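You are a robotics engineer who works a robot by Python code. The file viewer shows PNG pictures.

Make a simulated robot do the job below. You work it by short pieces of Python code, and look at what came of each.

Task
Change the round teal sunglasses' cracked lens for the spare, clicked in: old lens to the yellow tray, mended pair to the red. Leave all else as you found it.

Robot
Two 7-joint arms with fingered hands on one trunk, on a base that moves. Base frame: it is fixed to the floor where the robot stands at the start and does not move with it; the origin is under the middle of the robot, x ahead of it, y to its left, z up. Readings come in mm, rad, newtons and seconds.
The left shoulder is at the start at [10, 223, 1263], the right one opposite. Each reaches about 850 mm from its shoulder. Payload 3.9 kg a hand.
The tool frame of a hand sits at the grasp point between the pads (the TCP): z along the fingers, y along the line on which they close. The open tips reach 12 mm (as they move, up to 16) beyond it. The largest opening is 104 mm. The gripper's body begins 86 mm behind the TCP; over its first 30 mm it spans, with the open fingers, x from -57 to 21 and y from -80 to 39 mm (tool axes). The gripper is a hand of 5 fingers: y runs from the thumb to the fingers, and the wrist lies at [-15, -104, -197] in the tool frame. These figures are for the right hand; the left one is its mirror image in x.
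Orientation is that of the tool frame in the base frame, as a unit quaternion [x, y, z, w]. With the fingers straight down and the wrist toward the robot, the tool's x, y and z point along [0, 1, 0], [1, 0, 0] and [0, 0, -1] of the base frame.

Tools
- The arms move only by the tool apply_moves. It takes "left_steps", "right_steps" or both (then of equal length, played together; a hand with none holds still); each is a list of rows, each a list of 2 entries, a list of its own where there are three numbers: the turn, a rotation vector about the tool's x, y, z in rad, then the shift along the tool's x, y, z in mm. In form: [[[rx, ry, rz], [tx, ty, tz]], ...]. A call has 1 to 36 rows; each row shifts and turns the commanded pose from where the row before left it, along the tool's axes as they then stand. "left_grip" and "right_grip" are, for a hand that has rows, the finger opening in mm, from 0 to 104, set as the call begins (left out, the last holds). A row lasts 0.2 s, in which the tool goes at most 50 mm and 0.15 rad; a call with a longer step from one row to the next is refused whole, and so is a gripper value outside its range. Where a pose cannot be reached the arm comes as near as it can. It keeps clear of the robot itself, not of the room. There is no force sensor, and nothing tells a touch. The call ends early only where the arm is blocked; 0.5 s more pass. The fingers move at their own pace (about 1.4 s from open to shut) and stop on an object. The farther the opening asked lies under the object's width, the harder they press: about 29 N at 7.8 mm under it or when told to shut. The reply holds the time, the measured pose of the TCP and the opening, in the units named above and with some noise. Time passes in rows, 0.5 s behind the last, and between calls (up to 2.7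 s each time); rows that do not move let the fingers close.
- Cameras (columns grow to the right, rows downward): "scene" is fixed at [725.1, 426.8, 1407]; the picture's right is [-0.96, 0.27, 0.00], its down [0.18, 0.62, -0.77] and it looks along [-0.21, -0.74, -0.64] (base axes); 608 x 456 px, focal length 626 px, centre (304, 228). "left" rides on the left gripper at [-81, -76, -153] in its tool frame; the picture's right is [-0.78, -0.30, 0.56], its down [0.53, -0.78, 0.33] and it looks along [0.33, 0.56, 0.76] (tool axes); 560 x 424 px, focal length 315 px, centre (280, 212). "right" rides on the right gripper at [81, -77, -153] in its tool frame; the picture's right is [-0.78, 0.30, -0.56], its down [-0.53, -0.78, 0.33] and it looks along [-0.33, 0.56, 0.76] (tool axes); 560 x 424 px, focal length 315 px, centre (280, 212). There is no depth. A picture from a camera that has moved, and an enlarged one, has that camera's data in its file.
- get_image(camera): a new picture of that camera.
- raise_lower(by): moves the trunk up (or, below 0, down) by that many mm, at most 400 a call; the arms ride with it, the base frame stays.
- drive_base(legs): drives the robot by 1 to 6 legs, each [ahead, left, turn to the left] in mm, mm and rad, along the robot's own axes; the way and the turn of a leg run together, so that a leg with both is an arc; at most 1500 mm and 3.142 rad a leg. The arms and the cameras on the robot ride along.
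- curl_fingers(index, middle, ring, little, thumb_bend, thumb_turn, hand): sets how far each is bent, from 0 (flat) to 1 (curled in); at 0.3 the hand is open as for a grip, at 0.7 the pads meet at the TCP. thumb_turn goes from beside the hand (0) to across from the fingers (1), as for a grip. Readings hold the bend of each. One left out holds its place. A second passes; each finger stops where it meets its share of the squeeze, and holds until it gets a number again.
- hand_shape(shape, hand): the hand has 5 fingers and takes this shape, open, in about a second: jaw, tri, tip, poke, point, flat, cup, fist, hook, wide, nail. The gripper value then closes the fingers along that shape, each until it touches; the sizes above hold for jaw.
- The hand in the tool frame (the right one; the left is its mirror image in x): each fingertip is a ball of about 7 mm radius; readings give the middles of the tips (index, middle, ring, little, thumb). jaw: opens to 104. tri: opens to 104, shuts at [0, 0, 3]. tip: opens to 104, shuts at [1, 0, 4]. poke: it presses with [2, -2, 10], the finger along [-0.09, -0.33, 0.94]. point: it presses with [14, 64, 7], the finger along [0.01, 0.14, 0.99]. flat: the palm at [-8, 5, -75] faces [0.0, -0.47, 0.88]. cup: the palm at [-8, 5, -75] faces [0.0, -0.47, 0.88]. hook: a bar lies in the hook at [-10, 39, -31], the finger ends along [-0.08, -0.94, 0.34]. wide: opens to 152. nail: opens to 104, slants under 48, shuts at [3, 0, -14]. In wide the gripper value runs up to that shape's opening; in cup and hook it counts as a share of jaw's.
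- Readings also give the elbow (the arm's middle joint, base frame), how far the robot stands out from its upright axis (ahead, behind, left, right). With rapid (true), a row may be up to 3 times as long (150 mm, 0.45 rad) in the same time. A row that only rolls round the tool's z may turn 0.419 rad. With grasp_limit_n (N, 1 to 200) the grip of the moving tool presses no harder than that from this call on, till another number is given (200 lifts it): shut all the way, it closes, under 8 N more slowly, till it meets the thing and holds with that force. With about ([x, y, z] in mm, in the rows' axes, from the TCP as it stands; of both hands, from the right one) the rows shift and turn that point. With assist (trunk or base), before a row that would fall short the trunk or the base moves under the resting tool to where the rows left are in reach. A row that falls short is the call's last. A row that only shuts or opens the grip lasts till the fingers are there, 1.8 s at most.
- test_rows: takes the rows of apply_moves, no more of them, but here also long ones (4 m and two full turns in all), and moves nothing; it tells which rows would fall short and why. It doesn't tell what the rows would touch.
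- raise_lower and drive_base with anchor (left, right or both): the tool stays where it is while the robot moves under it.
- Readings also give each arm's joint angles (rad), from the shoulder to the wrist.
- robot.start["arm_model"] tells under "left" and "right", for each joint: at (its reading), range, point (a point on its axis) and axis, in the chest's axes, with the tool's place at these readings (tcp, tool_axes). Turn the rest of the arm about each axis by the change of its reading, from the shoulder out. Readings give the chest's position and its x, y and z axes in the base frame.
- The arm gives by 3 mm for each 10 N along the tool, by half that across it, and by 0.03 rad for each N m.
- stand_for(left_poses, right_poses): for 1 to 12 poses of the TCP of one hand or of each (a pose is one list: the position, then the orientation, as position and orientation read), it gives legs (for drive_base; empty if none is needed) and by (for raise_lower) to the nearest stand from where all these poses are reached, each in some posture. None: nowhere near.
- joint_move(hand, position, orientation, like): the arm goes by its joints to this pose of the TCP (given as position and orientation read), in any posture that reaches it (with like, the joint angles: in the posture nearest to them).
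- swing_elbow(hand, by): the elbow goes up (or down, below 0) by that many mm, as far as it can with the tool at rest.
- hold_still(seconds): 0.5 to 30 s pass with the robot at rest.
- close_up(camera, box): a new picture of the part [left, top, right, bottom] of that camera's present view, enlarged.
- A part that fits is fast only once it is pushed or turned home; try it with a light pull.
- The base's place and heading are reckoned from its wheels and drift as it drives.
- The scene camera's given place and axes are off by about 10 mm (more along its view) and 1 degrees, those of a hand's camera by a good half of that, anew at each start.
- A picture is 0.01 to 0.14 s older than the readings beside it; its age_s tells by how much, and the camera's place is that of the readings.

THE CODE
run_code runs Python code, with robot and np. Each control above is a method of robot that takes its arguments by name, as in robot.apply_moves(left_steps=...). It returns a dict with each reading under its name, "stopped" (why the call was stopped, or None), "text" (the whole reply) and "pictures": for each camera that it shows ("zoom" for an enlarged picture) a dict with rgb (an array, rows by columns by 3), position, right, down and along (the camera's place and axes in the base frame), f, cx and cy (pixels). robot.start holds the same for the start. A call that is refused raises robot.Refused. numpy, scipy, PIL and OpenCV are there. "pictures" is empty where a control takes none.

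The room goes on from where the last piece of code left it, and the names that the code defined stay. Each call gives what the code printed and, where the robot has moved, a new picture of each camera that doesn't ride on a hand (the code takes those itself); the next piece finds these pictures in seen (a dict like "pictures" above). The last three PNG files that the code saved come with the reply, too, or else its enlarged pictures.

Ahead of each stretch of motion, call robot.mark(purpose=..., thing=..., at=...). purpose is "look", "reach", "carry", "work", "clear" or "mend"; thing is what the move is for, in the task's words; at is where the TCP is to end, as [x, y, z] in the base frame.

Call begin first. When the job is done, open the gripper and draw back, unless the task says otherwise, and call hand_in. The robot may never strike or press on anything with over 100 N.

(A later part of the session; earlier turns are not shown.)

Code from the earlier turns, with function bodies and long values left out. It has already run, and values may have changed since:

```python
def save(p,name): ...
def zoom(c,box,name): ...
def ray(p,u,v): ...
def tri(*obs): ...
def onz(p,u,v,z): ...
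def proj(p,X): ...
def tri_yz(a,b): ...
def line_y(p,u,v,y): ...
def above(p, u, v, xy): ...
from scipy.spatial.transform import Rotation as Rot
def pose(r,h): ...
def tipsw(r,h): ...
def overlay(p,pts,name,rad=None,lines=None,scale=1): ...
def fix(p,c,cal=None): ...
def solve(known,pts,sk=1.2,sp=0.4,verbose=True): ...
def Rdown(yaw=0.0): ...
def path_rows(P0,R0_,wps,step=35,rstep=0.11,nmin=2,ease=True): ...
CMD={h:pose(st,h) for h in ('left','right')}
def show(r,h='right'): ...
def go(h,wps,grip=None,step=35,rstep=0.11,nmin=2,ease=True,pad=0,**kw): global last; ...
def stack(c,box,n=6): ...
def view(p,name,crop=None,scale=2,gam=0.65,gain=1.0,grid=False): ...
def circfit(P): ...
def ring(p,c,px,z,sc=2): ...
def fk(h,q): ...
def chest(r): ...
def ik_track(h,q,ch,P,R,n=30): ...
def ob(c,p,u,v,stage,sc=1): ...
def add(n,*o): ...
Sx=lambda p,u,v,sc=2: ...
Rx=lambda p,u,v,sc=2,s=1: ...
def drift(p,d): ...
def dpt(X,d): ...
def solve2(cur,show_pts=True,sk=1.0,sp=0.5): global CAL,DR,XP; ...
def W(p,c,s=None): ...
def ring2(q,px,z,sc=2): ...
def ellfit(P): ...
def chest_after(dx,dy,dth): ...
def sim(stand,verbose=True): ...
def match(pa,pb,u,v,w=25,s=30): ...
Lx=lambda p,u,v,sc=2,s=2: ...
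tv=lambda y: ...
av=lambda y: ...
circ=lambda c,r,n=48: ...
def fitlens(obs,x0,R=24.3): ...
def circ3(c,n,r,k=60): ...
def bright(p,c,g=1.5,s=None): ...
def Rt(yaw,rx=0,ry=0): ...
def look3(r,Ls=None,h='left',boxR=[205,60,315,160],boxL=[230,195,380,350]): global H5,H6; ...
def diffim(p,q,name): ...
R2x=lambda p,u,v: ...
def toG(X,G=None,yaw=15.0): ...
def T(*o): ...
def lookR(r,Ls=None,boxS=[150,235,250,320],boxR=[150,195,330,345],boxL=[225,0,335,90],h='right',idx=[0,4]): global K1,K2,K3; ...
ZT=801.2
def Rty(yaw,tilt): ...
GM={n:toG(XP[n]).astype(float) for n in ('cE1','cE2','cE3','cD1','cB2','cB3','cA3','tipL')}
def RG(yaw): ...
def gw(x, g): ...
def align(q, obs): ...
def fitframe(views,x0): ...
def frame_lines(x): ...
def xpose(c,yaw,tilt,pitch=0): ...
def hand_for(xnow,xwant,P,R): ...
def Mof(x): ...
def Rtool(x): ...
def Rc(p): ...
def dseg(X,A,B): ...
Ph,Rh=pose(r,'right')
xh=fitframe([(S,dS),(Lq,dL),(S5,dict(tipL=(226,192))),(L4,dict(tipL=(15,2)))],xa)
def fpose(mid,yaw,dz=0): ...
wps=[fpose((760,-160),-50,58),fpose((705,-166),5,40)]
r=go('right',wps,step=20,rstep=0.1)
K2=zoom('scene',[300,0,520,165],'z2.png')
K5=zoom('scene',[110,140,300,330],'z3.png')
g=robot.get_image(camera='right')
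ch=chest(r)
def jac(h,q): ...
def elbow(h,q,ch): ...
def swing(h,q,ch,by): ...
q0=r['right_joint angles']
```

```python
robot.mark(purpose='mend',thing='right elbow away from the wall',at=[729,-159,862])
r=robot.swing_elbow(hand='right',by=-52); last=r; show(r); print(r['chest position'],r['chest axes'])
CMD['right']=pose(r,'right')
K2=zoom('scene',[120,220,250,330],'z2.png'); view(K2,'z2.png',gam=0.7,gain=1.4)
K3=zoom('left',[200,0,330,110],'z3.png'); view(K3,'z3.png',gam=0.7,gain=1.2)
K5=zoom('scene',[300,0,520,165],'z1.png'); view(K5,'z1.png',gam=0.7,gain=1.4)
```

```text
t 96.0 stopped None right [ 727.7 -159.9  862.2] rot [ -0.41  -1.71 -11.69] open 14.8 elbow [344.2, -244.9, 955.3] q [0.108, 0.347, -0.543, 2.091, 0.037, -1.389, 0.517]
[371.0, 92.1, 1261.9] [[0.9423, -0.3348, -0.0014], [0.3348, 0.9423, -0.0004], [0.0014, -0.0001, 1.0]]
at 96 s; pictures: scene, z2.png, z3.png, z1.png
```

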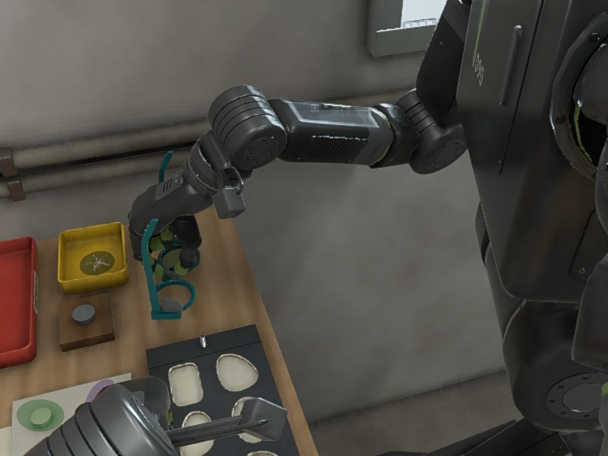

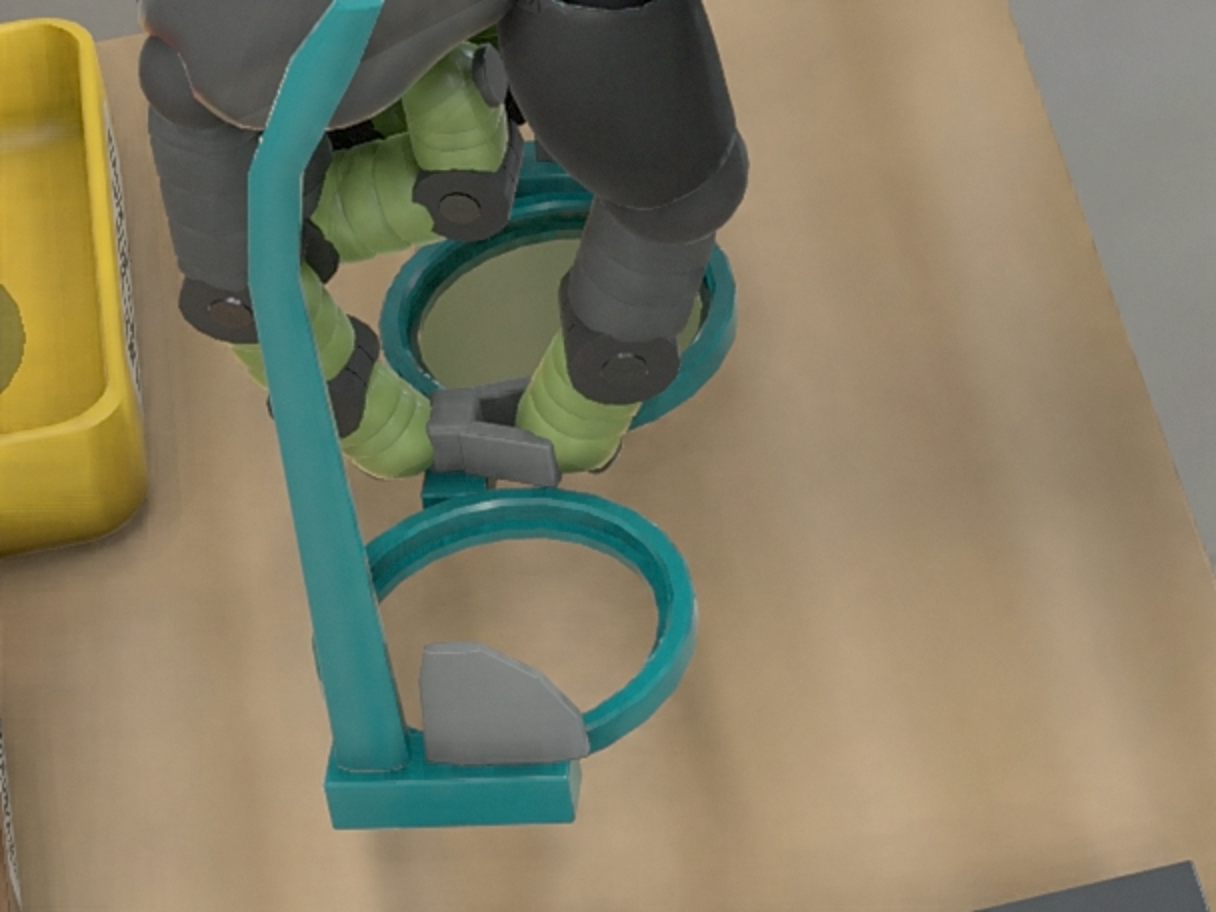

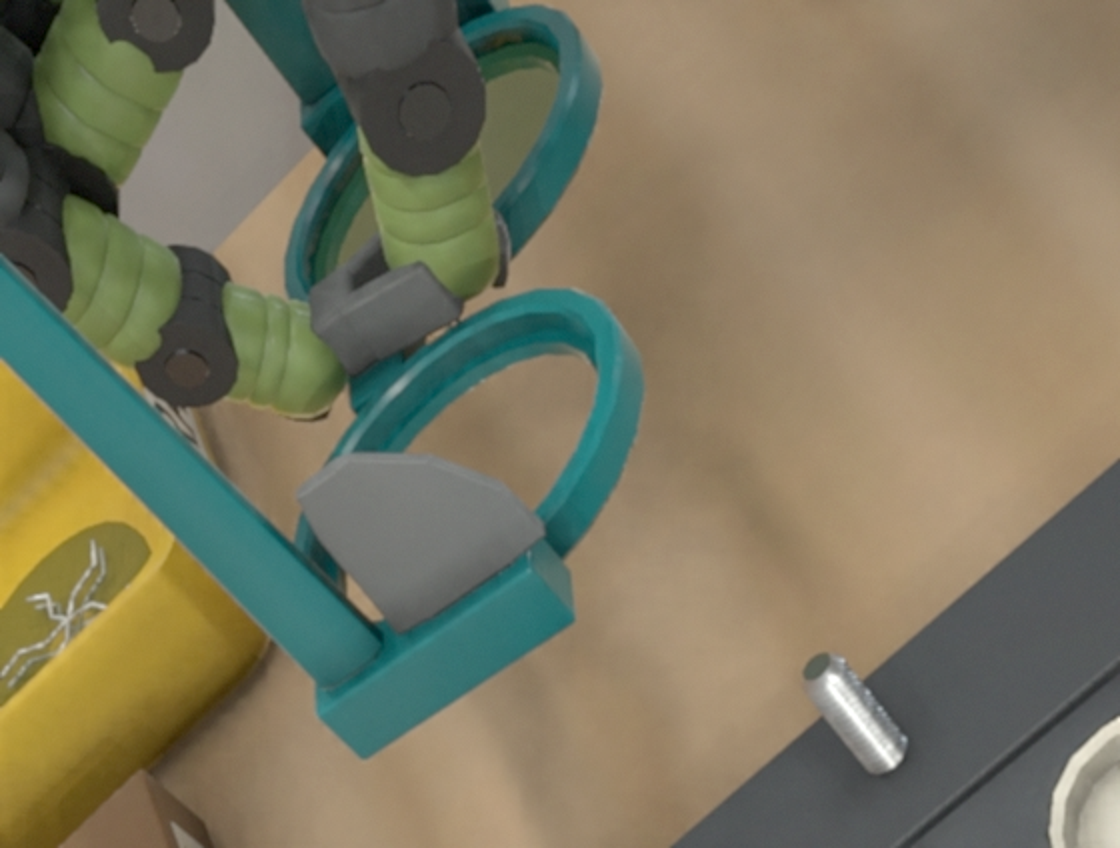

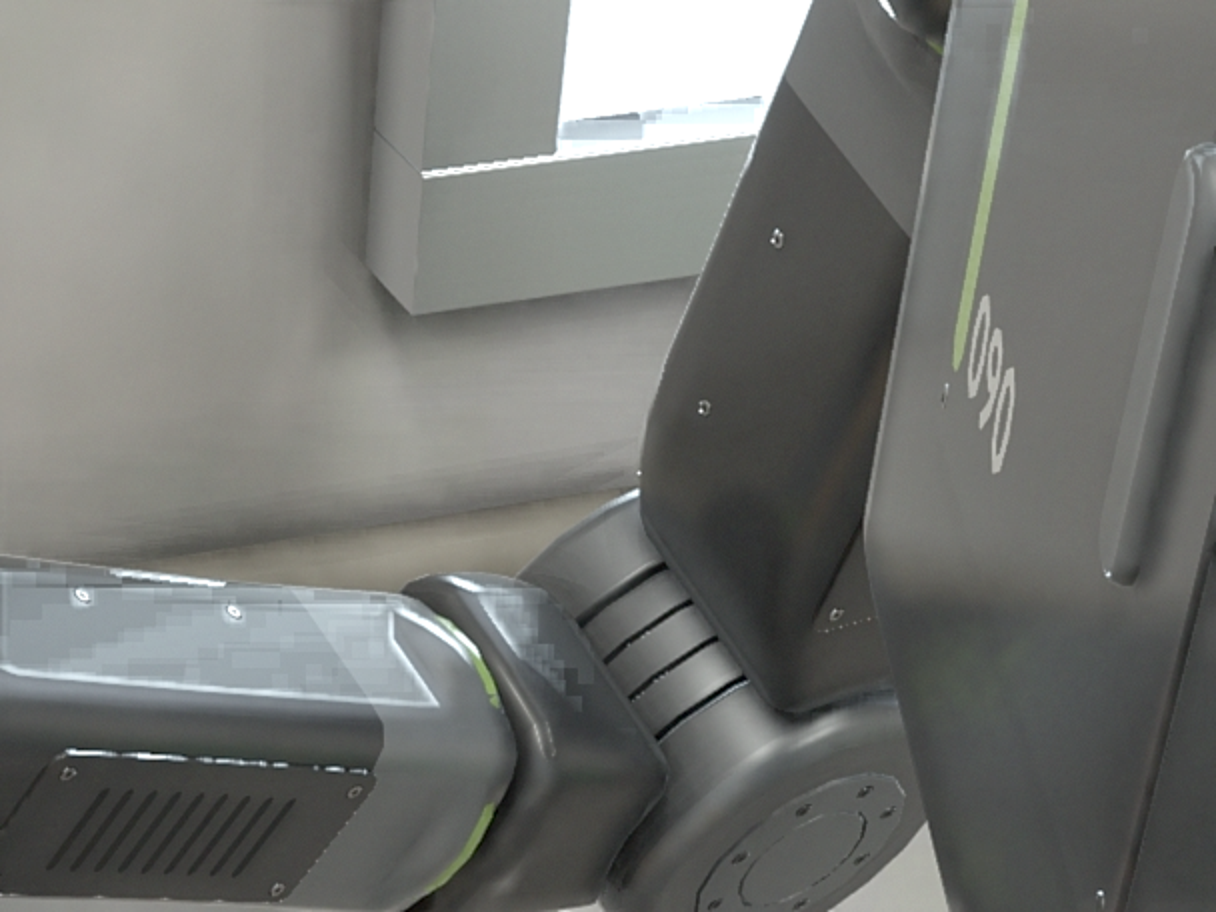

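```python
S=W(K2,'scene'); Lq=W(K3,'left')
Pn,Rn=pose(r,'right'); D=Rn@Rh.T
xp=np.r_[Pn+D@(xh[:3]-Ph),(Rot.from_matrix(D)*Rot.from_rotvec(xh[3:])).as_rotvec()]
M=Mof(xp); print('pred',xp[:3].round(1),np.degrees([np.arctan2(M[1,1],M[0,1]),np.arcsin(M[2,0]),np.arcsin(M[2,1])]).round(1))
dS=dict(Lo_p1=(326,785),Lo_p0=(333,829),Lo_m1=(569,779),Lo_m0=(574,822),Li_m1=(578,760),ap_p=(433,427),ap_m=(434,391))
dL=dict(Lo_p1=(318,712),Lo_p0=(364,758),Lo_m1=(530,563),Lo_m0=(574,617),Li_m1=(541,537),ap_p=(314,326),ap_m=(311,290))
xn=fitframe([(S,dS),(Lq,dL)],xp)
Ls=frame_lines(xp)
overlay(bright(K2,'scene',1.4),[gw(xp,GM[k]) for k in dS],'z2.png',lines=Ls,scale=2); overlay(bright(K3,'left',1.2),[gw(xp,GM[k]) for k in dL],'z3.png',lines=Ls,scale=2)
ch=chest(r)
Pw,Rw=fpose((716,-167),-15,0); print(Pw)
q,e,el,wr=ik_track('right',r['right_joint angles'],ch,Pw,Rw,10); print(q.round(2),el.round())
```

```text
pred [ 727.5 -122.9  849.6] [-13.9   0.7  -0.2]
centre [ 729.6 -123.3  848.8] yaw -13.7 a rises 0.2 t rises 1.3 res [ 0.3 -0.2  0.5 -0.2 -0.1  0.3  0.2  0.4 -0.3 -3.3 -0.4  0.2  0.5  0.1
 -0.1  0.  -0.1  0.   0.5  1.1  0.4  0.8 -1.4 -1.4 -0.2 -0.   0.   0.1]
[ 724.44342476 -170.31536943  814.22195751]
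[ 0.05  0.36 -0.55  1.98 -0.01 -1.23  0.54] [ 328. -242.  954.]
at 96 s; pictures: z2.png, z3.png
```

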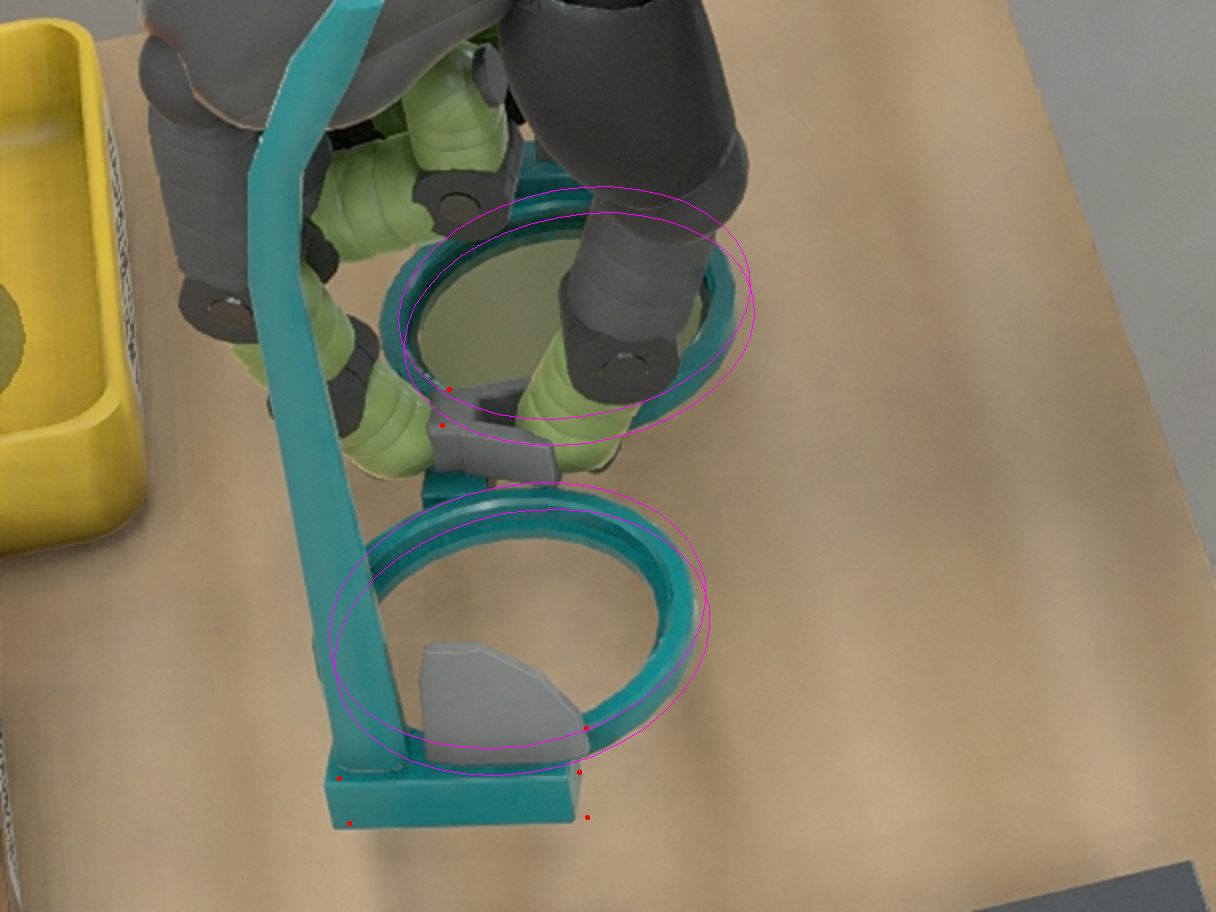

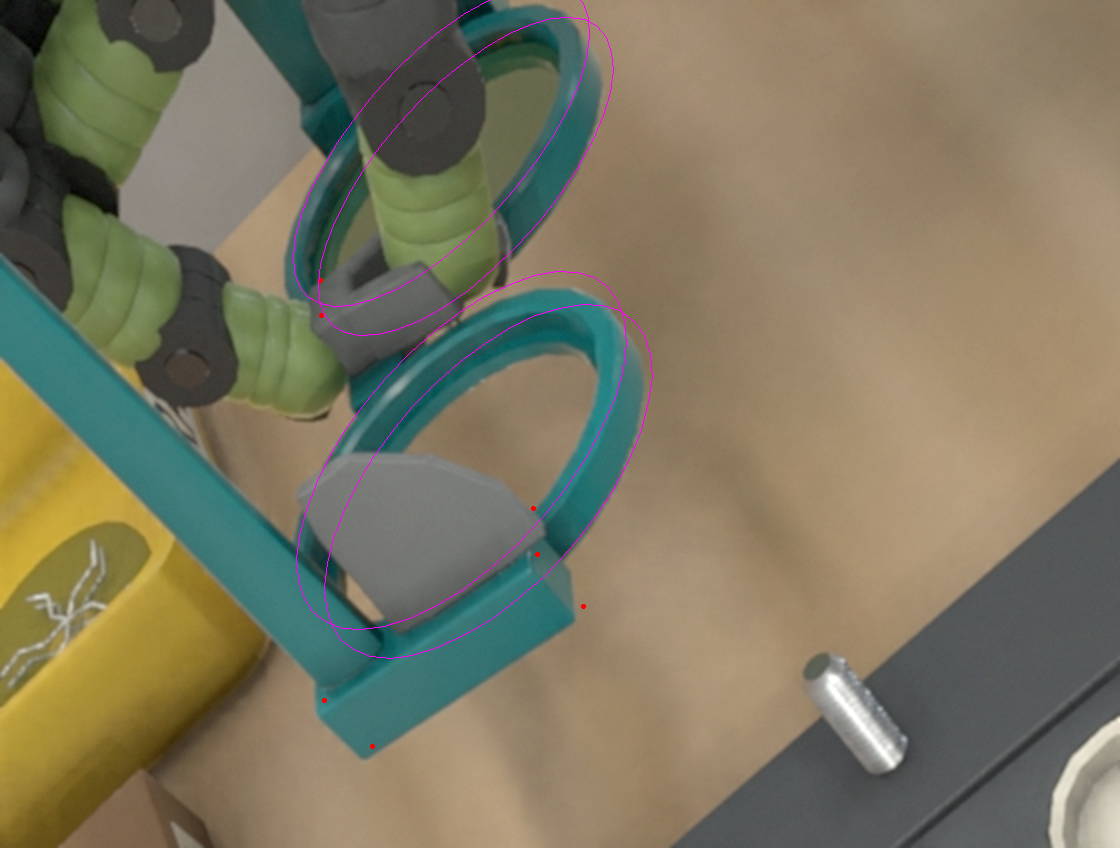

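```python
robot.mark(purpose='carry',thing='round teal sunglasses to the free bench',at=[720,-170,814.5])
def fpose(mid,yaw,dz=0):
    c=np.array([mid[0],mid[1],ZT+dz])+34.7*av(yaw)
    return hand_for(xn,xpose(c,yaw,0),Pn,Rn)
wps=[fpose((715,-167),-20,14),fpose((714,-167),-20,0.2)]
print(wps[-1][0])
r=go('right',wps,step=10,pad=0)
Pq,Rq_=pose(r,'right'); D=Rq_@Rn.T
xp=np.r_[Pq+D@(xn[:3]-Pn),(Rot.from_matrix(D)*Rot.from_rotvec(xn[3:])).as_rotvec()]; print(xp[:3].round(1))
lookR(r,frame_lines(xp),boxS=[130,245,250,340],boxR=[150,170,380,345],boxL=[220,20,350,120])
```

```text
[ 720.24644052 -170.65847597  814.7278498 ]
t 98.7 stopped None right [ 720.9 -169.4  814.1] rot [ -0.57  -0.57 -17.98] open 8.4 elbow [328.8, -228.4, 951.1] q [0.042, 0.319, -0.538, 1.984, -0.068, -1.297, 0.604]
 err [ 0.7  1.3 -0.6] 7 rows
[ 726.6 -133.2  800.7]
at 99 s; pictures: scene, z1.png, z2.png, z3.png
```

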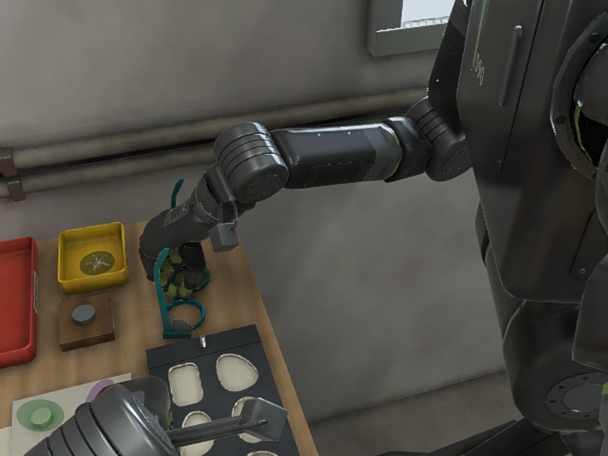

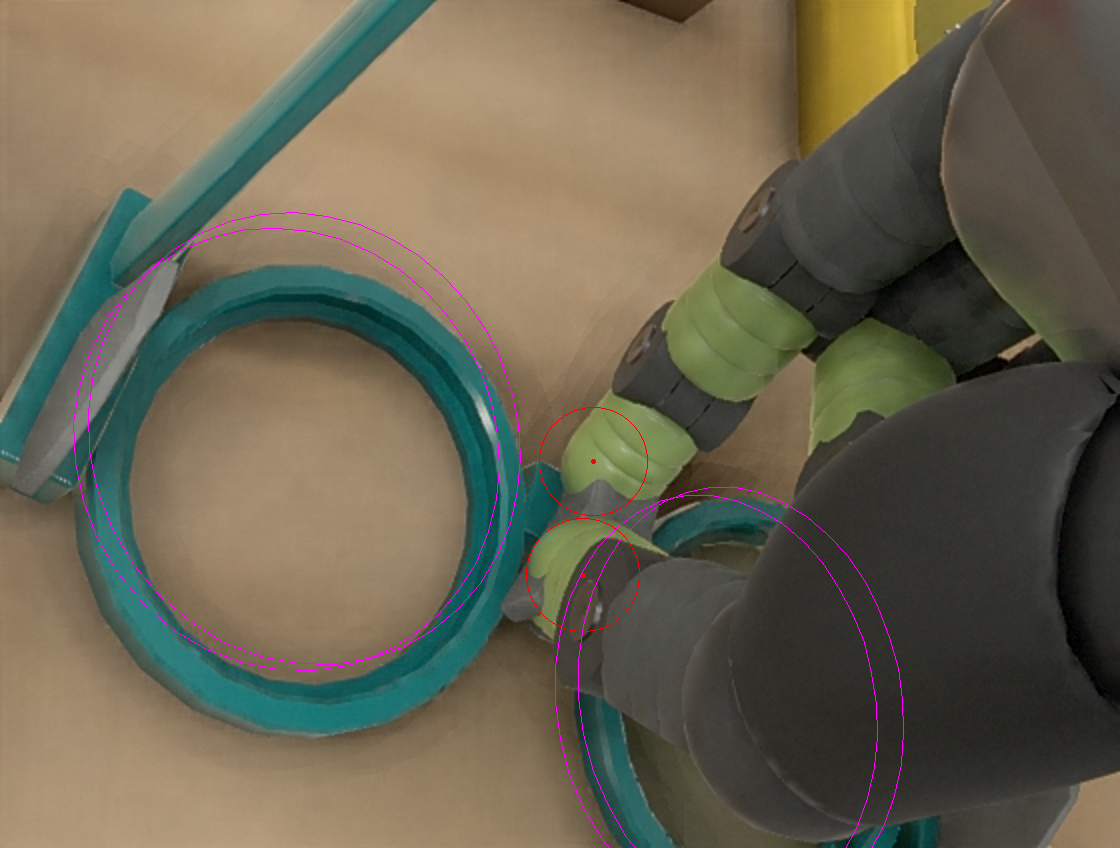

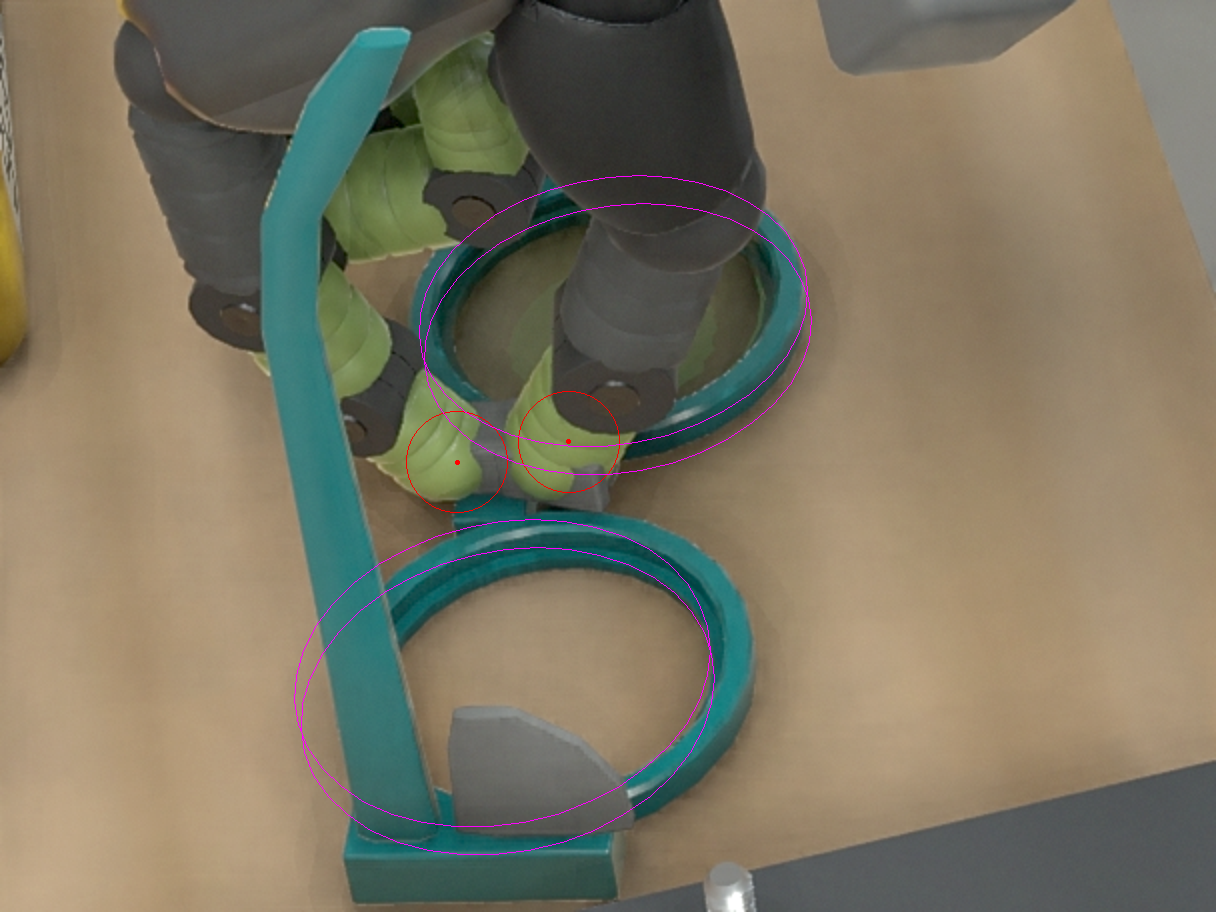

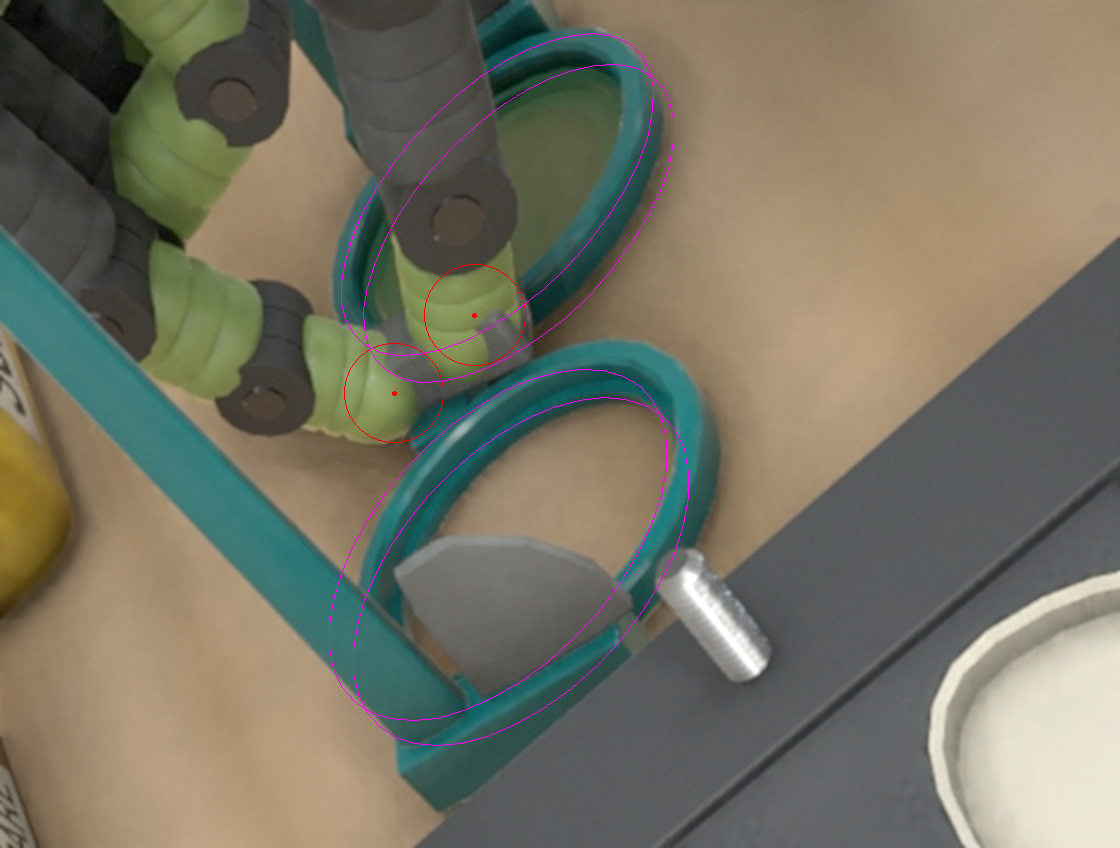

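```python
robot.mark(purpose='clear',thing='round teal sunglasses',at=[720,-170,850])
r=go('right',[CMD['right']],grip=32,nmin=1,pad=2,grasp_limit_n=2.5)
P,R=CMD['right']
r=go('right',[(P+[0,0,36],R)],step=14)
lookR(r,None,boxS=[130,245,250,340],boxR=[150,200,380,375],boxL=[220,20,350,120])
```

```text
t 100.5 stopped None right [ 720.9 -169.   813.6] rot [ -0.57  -0.41 -17.98] open 33.9 elbow [333.4, -231.2, 949.9] q [0.042, 0.319, -0.538, 1.983, -0.07, -1.299, 0.604]
 err [ 0.7  1.7 -1.1] 3 rows
t 101.9 stopped None right [ 722.4 -169.7  851.1] rot [ -0.57  -0.41 -17.98] open 32.7 elbow [341.8, -234.9, 952.4] q [0.08, 0.314, -0.522, 2.068, -0.038, -1.417, 0.578]
 err [2.2 1.  0.4] 4 rows
at 102 s; pictures: scene, z1.png, z2.png, z3.png
```

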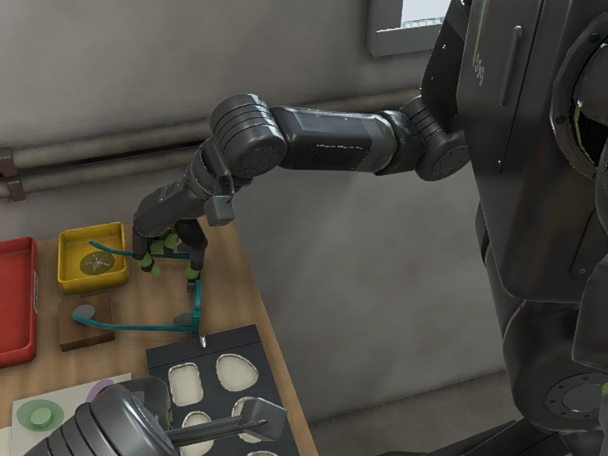

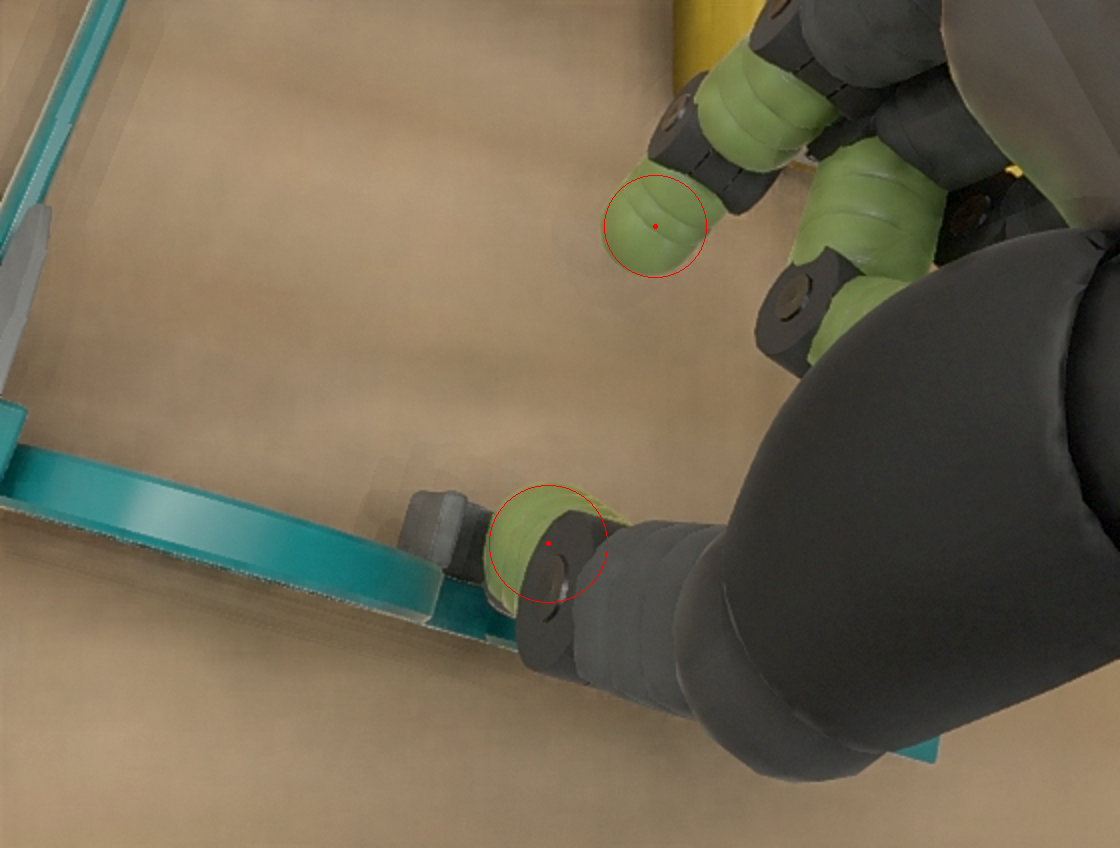

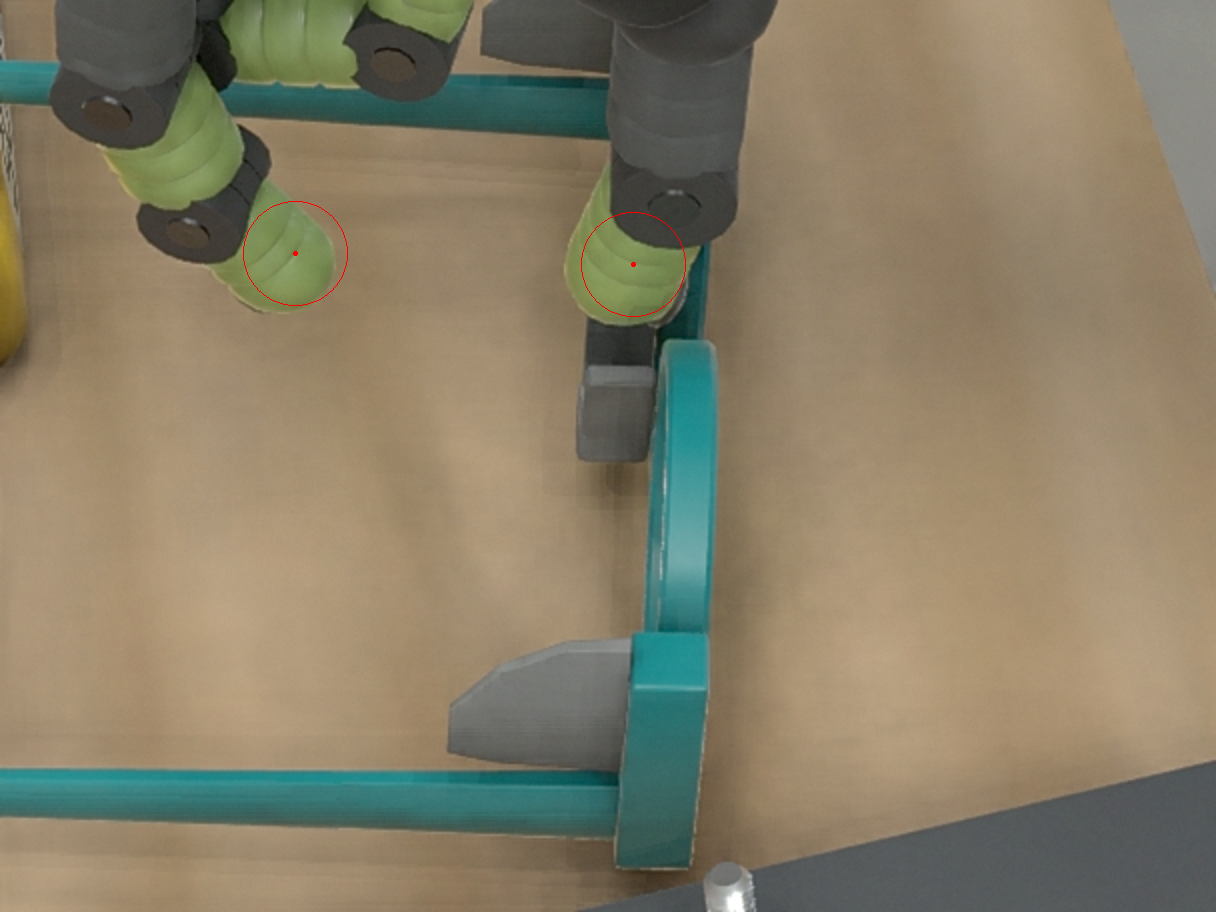

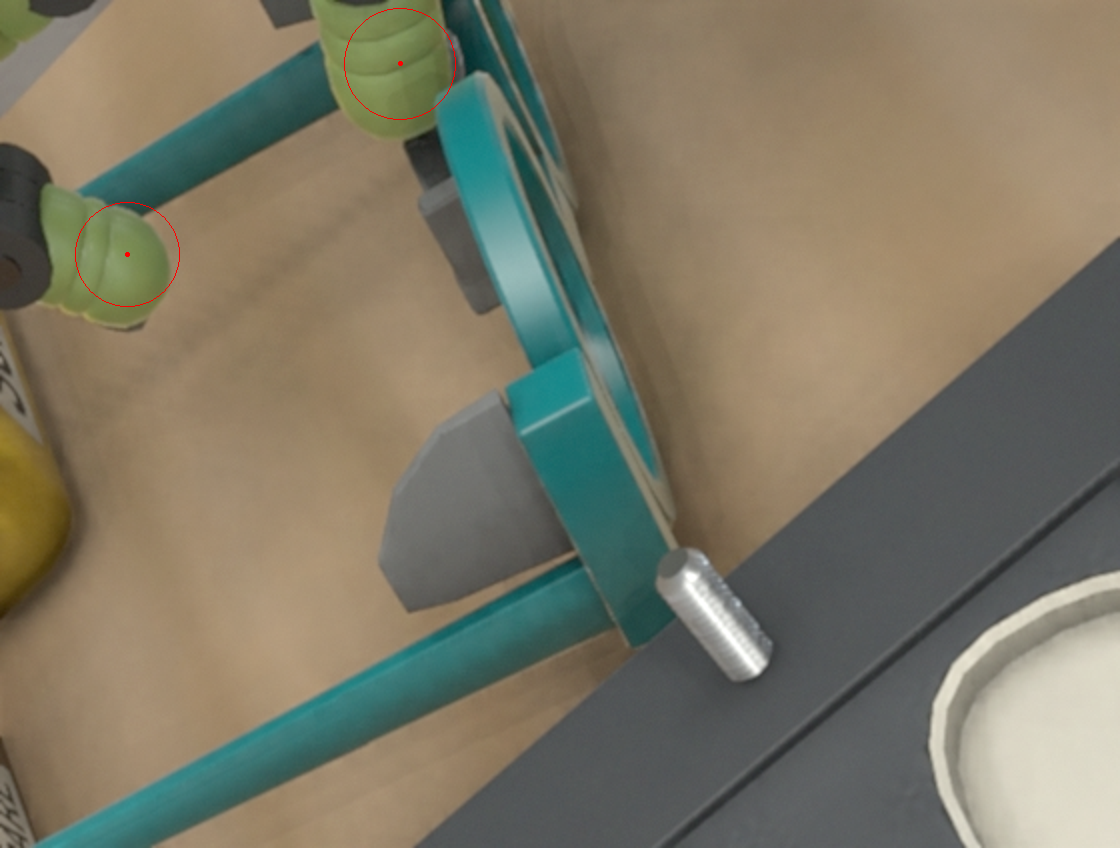

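```python
K2=zoom('scene',[50,215,230,350],'z2.png'); view(K2,'z2.png',gam=0.7,gain=1.4)
K3=zoom('left',[160,10,340,150],'z3.png'); view(K3,'z3.png',gam=0.7,gain=1.2)
K1=zoom('right',[100,120,420,380],'z1.png'); view(K1,'z1.png',gam=0.7,gain=1.2)
print(tipsw(r,'right').round(1))
```

```text
[[ 743.9 -177.2  847.4]
 [ 715.3 -176.   897.8]
 [ 707.2 -190.1  906.2]
 [ 703.9 -200.   913.8]
 [ 700.3 -162.1  847.9]]
at 102 s; pictures: z2.png, z3.png, z1.png
```

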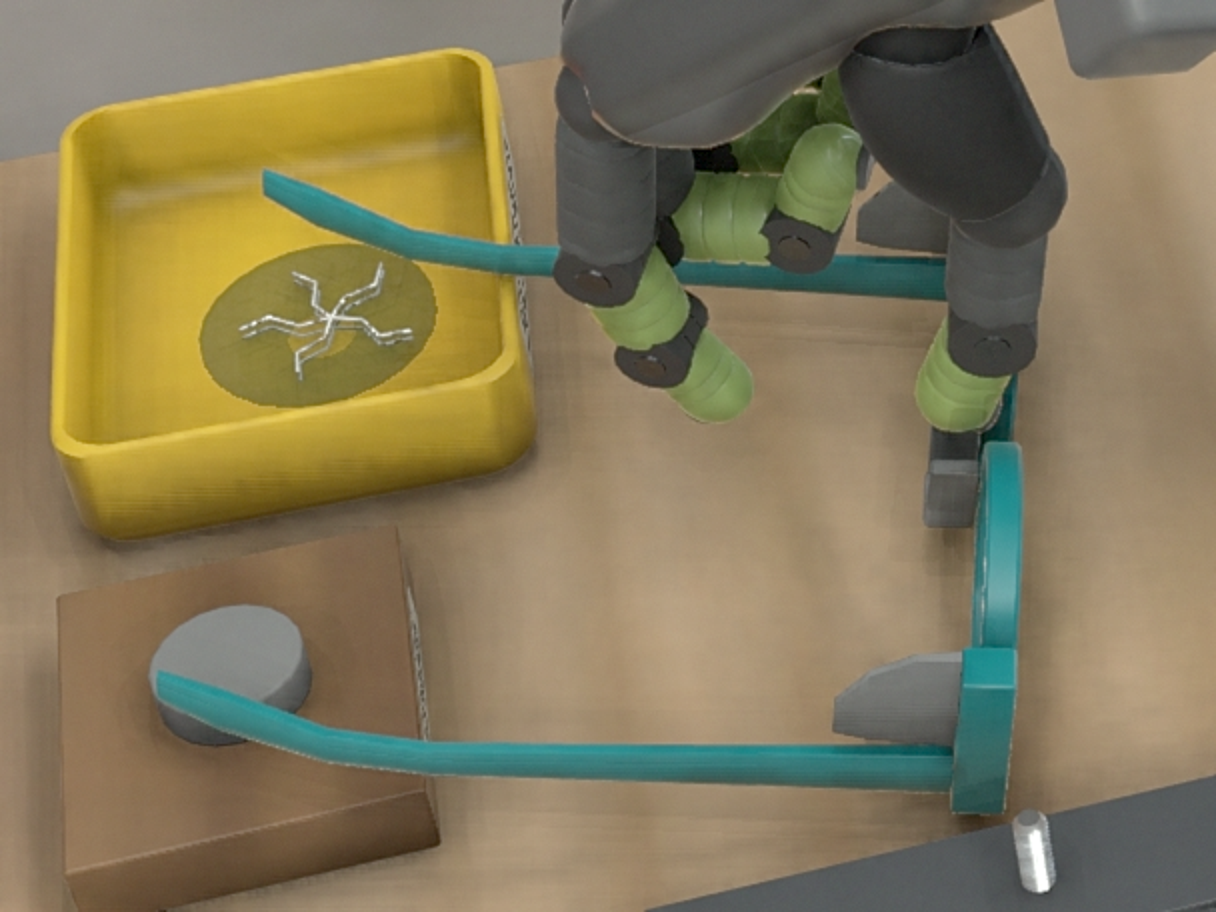

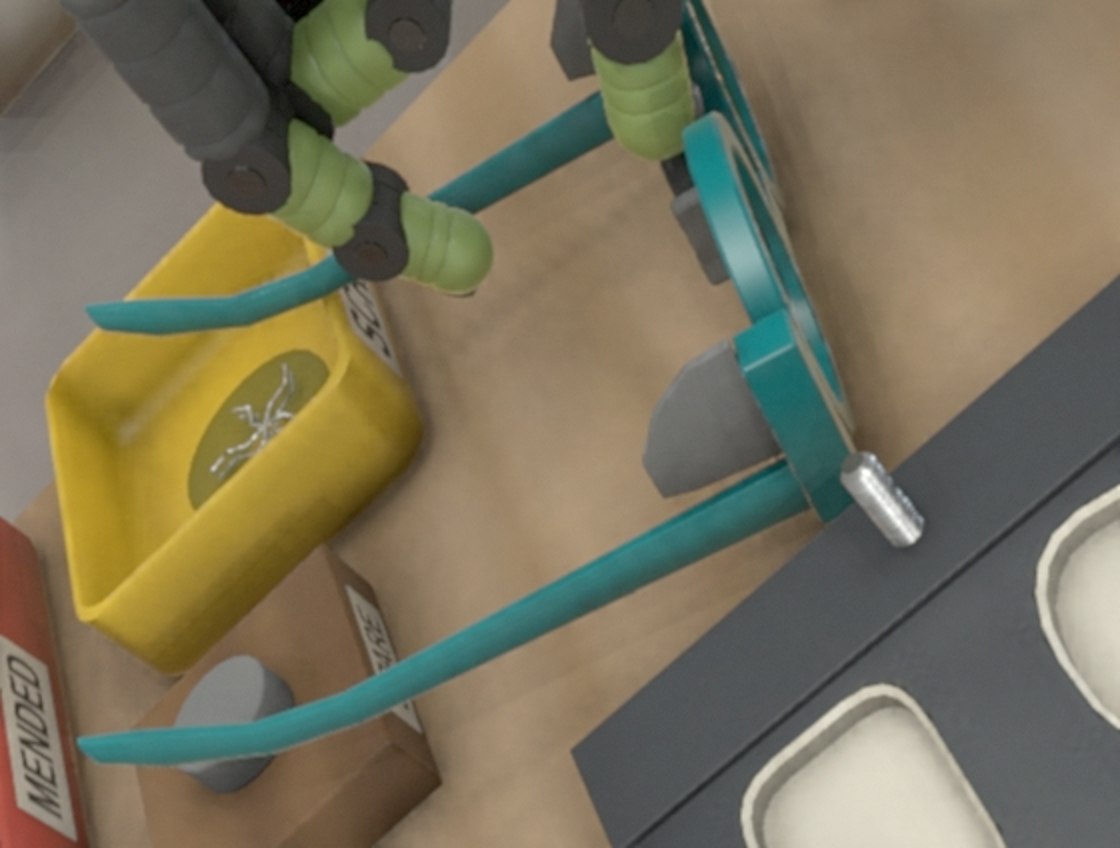

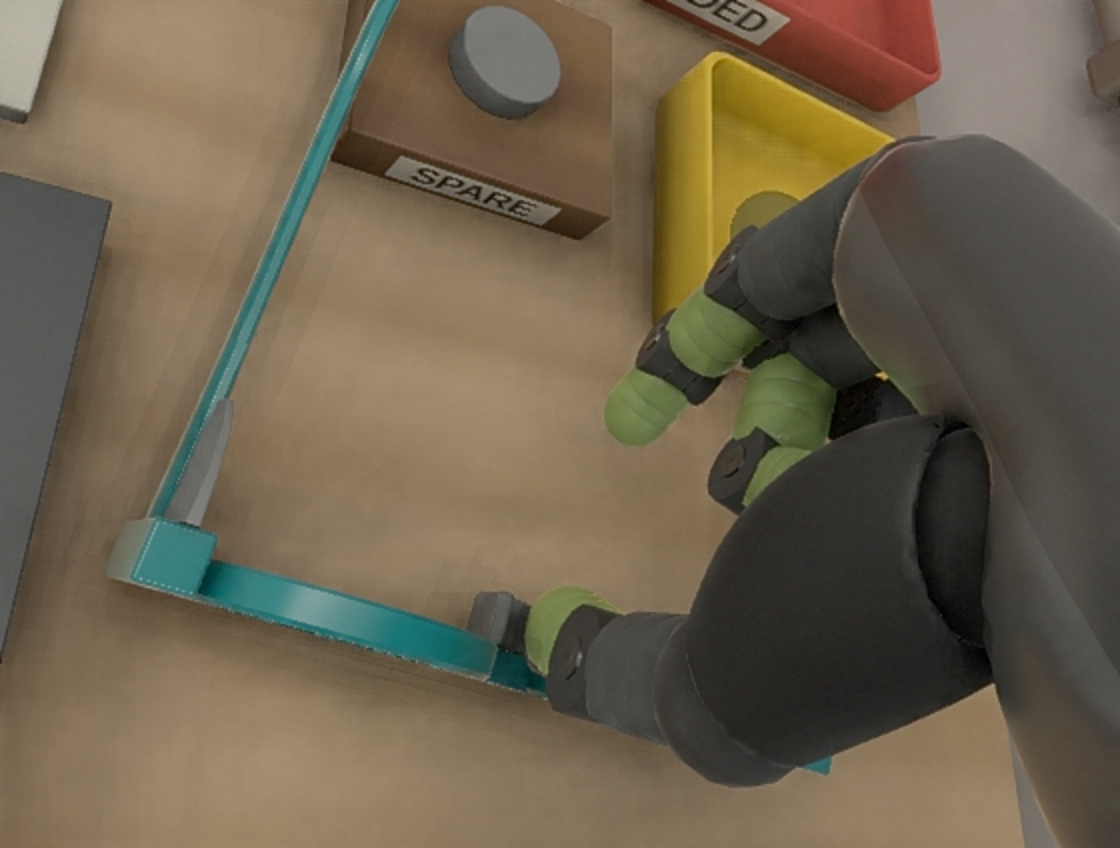

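```python
S=W(K2,'scene'); Lq=W(K3,'left'); Rq=W(K1,'right')
GM['tipR']=np.array([-99.8,-4.2,146.])
dS=dict(Lo_m1=(961,688),Lo_m0=(1016,686),Li_m1=(963,650),Li_m0=(1014,649),Lo_p1=(952,811),Lo_p0=(1004,812),tipL=(160,683),tipR=(265,182))
dL=dict(Lo_m1=(745,369),Lo_m0=(794,342),Li_m1=(734,338),Li_m0=(785,310),Lo_p1=(826,523),tipL=(84,745),tipR=(90,312))
dR=dict(Lo_m1=(152,517),Lo_m0=(129,582),Li_m1=(217,535),Li_m0=(195,596))
x0=xpose([700,-130,828],-14,0,-80); print(Mof(x0).round(2))
xt=fitframe([(S,dS),(Lq,dL),(Rq,dR)],x0); M=Mof(xt); print(M.round(3))
for g in ([0,27.6,0],[-69.4,27.6,0],[-34.7,-13,11.7],[-34.7,-6,12],[0,-27.6,0],[-69.4,-27.6,0]): print(g,gw(xt,np.array(g)).round(1))
print('tips in frame',((tipsw(r,'right')-xt[:3])@M).round(1))
Ls=frame_lines(xt)
overlay(bright(K1,'right',1.3),[],'z1.png',lines=Ls,scale=2); overlay(bright(K2,'scene',1.4),[],'z2.png',lines=Ls,scale=2); overlay(bright(K3,'left',1.2),[],'z3.png',lines=Ls,scale=2)
```

```text
[[ 0.24  0.17  0.96]
 [ 0.97 -0.04 -0.24]
 [ 0.   -0.98  0.17]]
centre [ 698.7 -127.2  827.4] yaw -13.5 a rises -1.0 t rises -79.4 res [ 0.8 -0.6  0.2  0.   0.4 -0.2  0.5  0.2  0.  -0.5 -0.3 -0.5  1.5 -1.1
 -0.2 -0.2  0.1  0.3  0.6  0.2  0.3  0.   0.4  0.1 -0.4 -0.2  1.9 -0.5
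 -0.3  1.   0.6 -0.9  0.3 -1.5 -0.7 -1.1 -0.9 -1.3]
[[ 0.143  0.179  0.974]
 [ 0.99  -0.043 -0.137]
 [-0.017 -0.983  0.183]]
[0, 27.6, 0] [ 703.6 -128.3  800.3]
[-69.4, 27.6, 0] [ 693.8 -197.   801.5]
[-34.7, -13, 11.7] [ 702.8 -162.5  843. ]
[-34.7, -6, 12] [ 704.4 -162.9  836.1]
[0, -27.6, 0] [ 693.8 -126.   854.6]
[-69.4, -27.6, 0] [ 683.9 -194.7  855.8]
tips in frame [[-43.5  -9.4  54.5]
 [-47.2 -64.1  35.7]
 [-62.5 -73.2  31.3]
 [-72.9 -80.9  30.8]
 [-34.7 -18.3  10.1]]
at 102 s; pictures: z1.png, z2.png, z3.png
```

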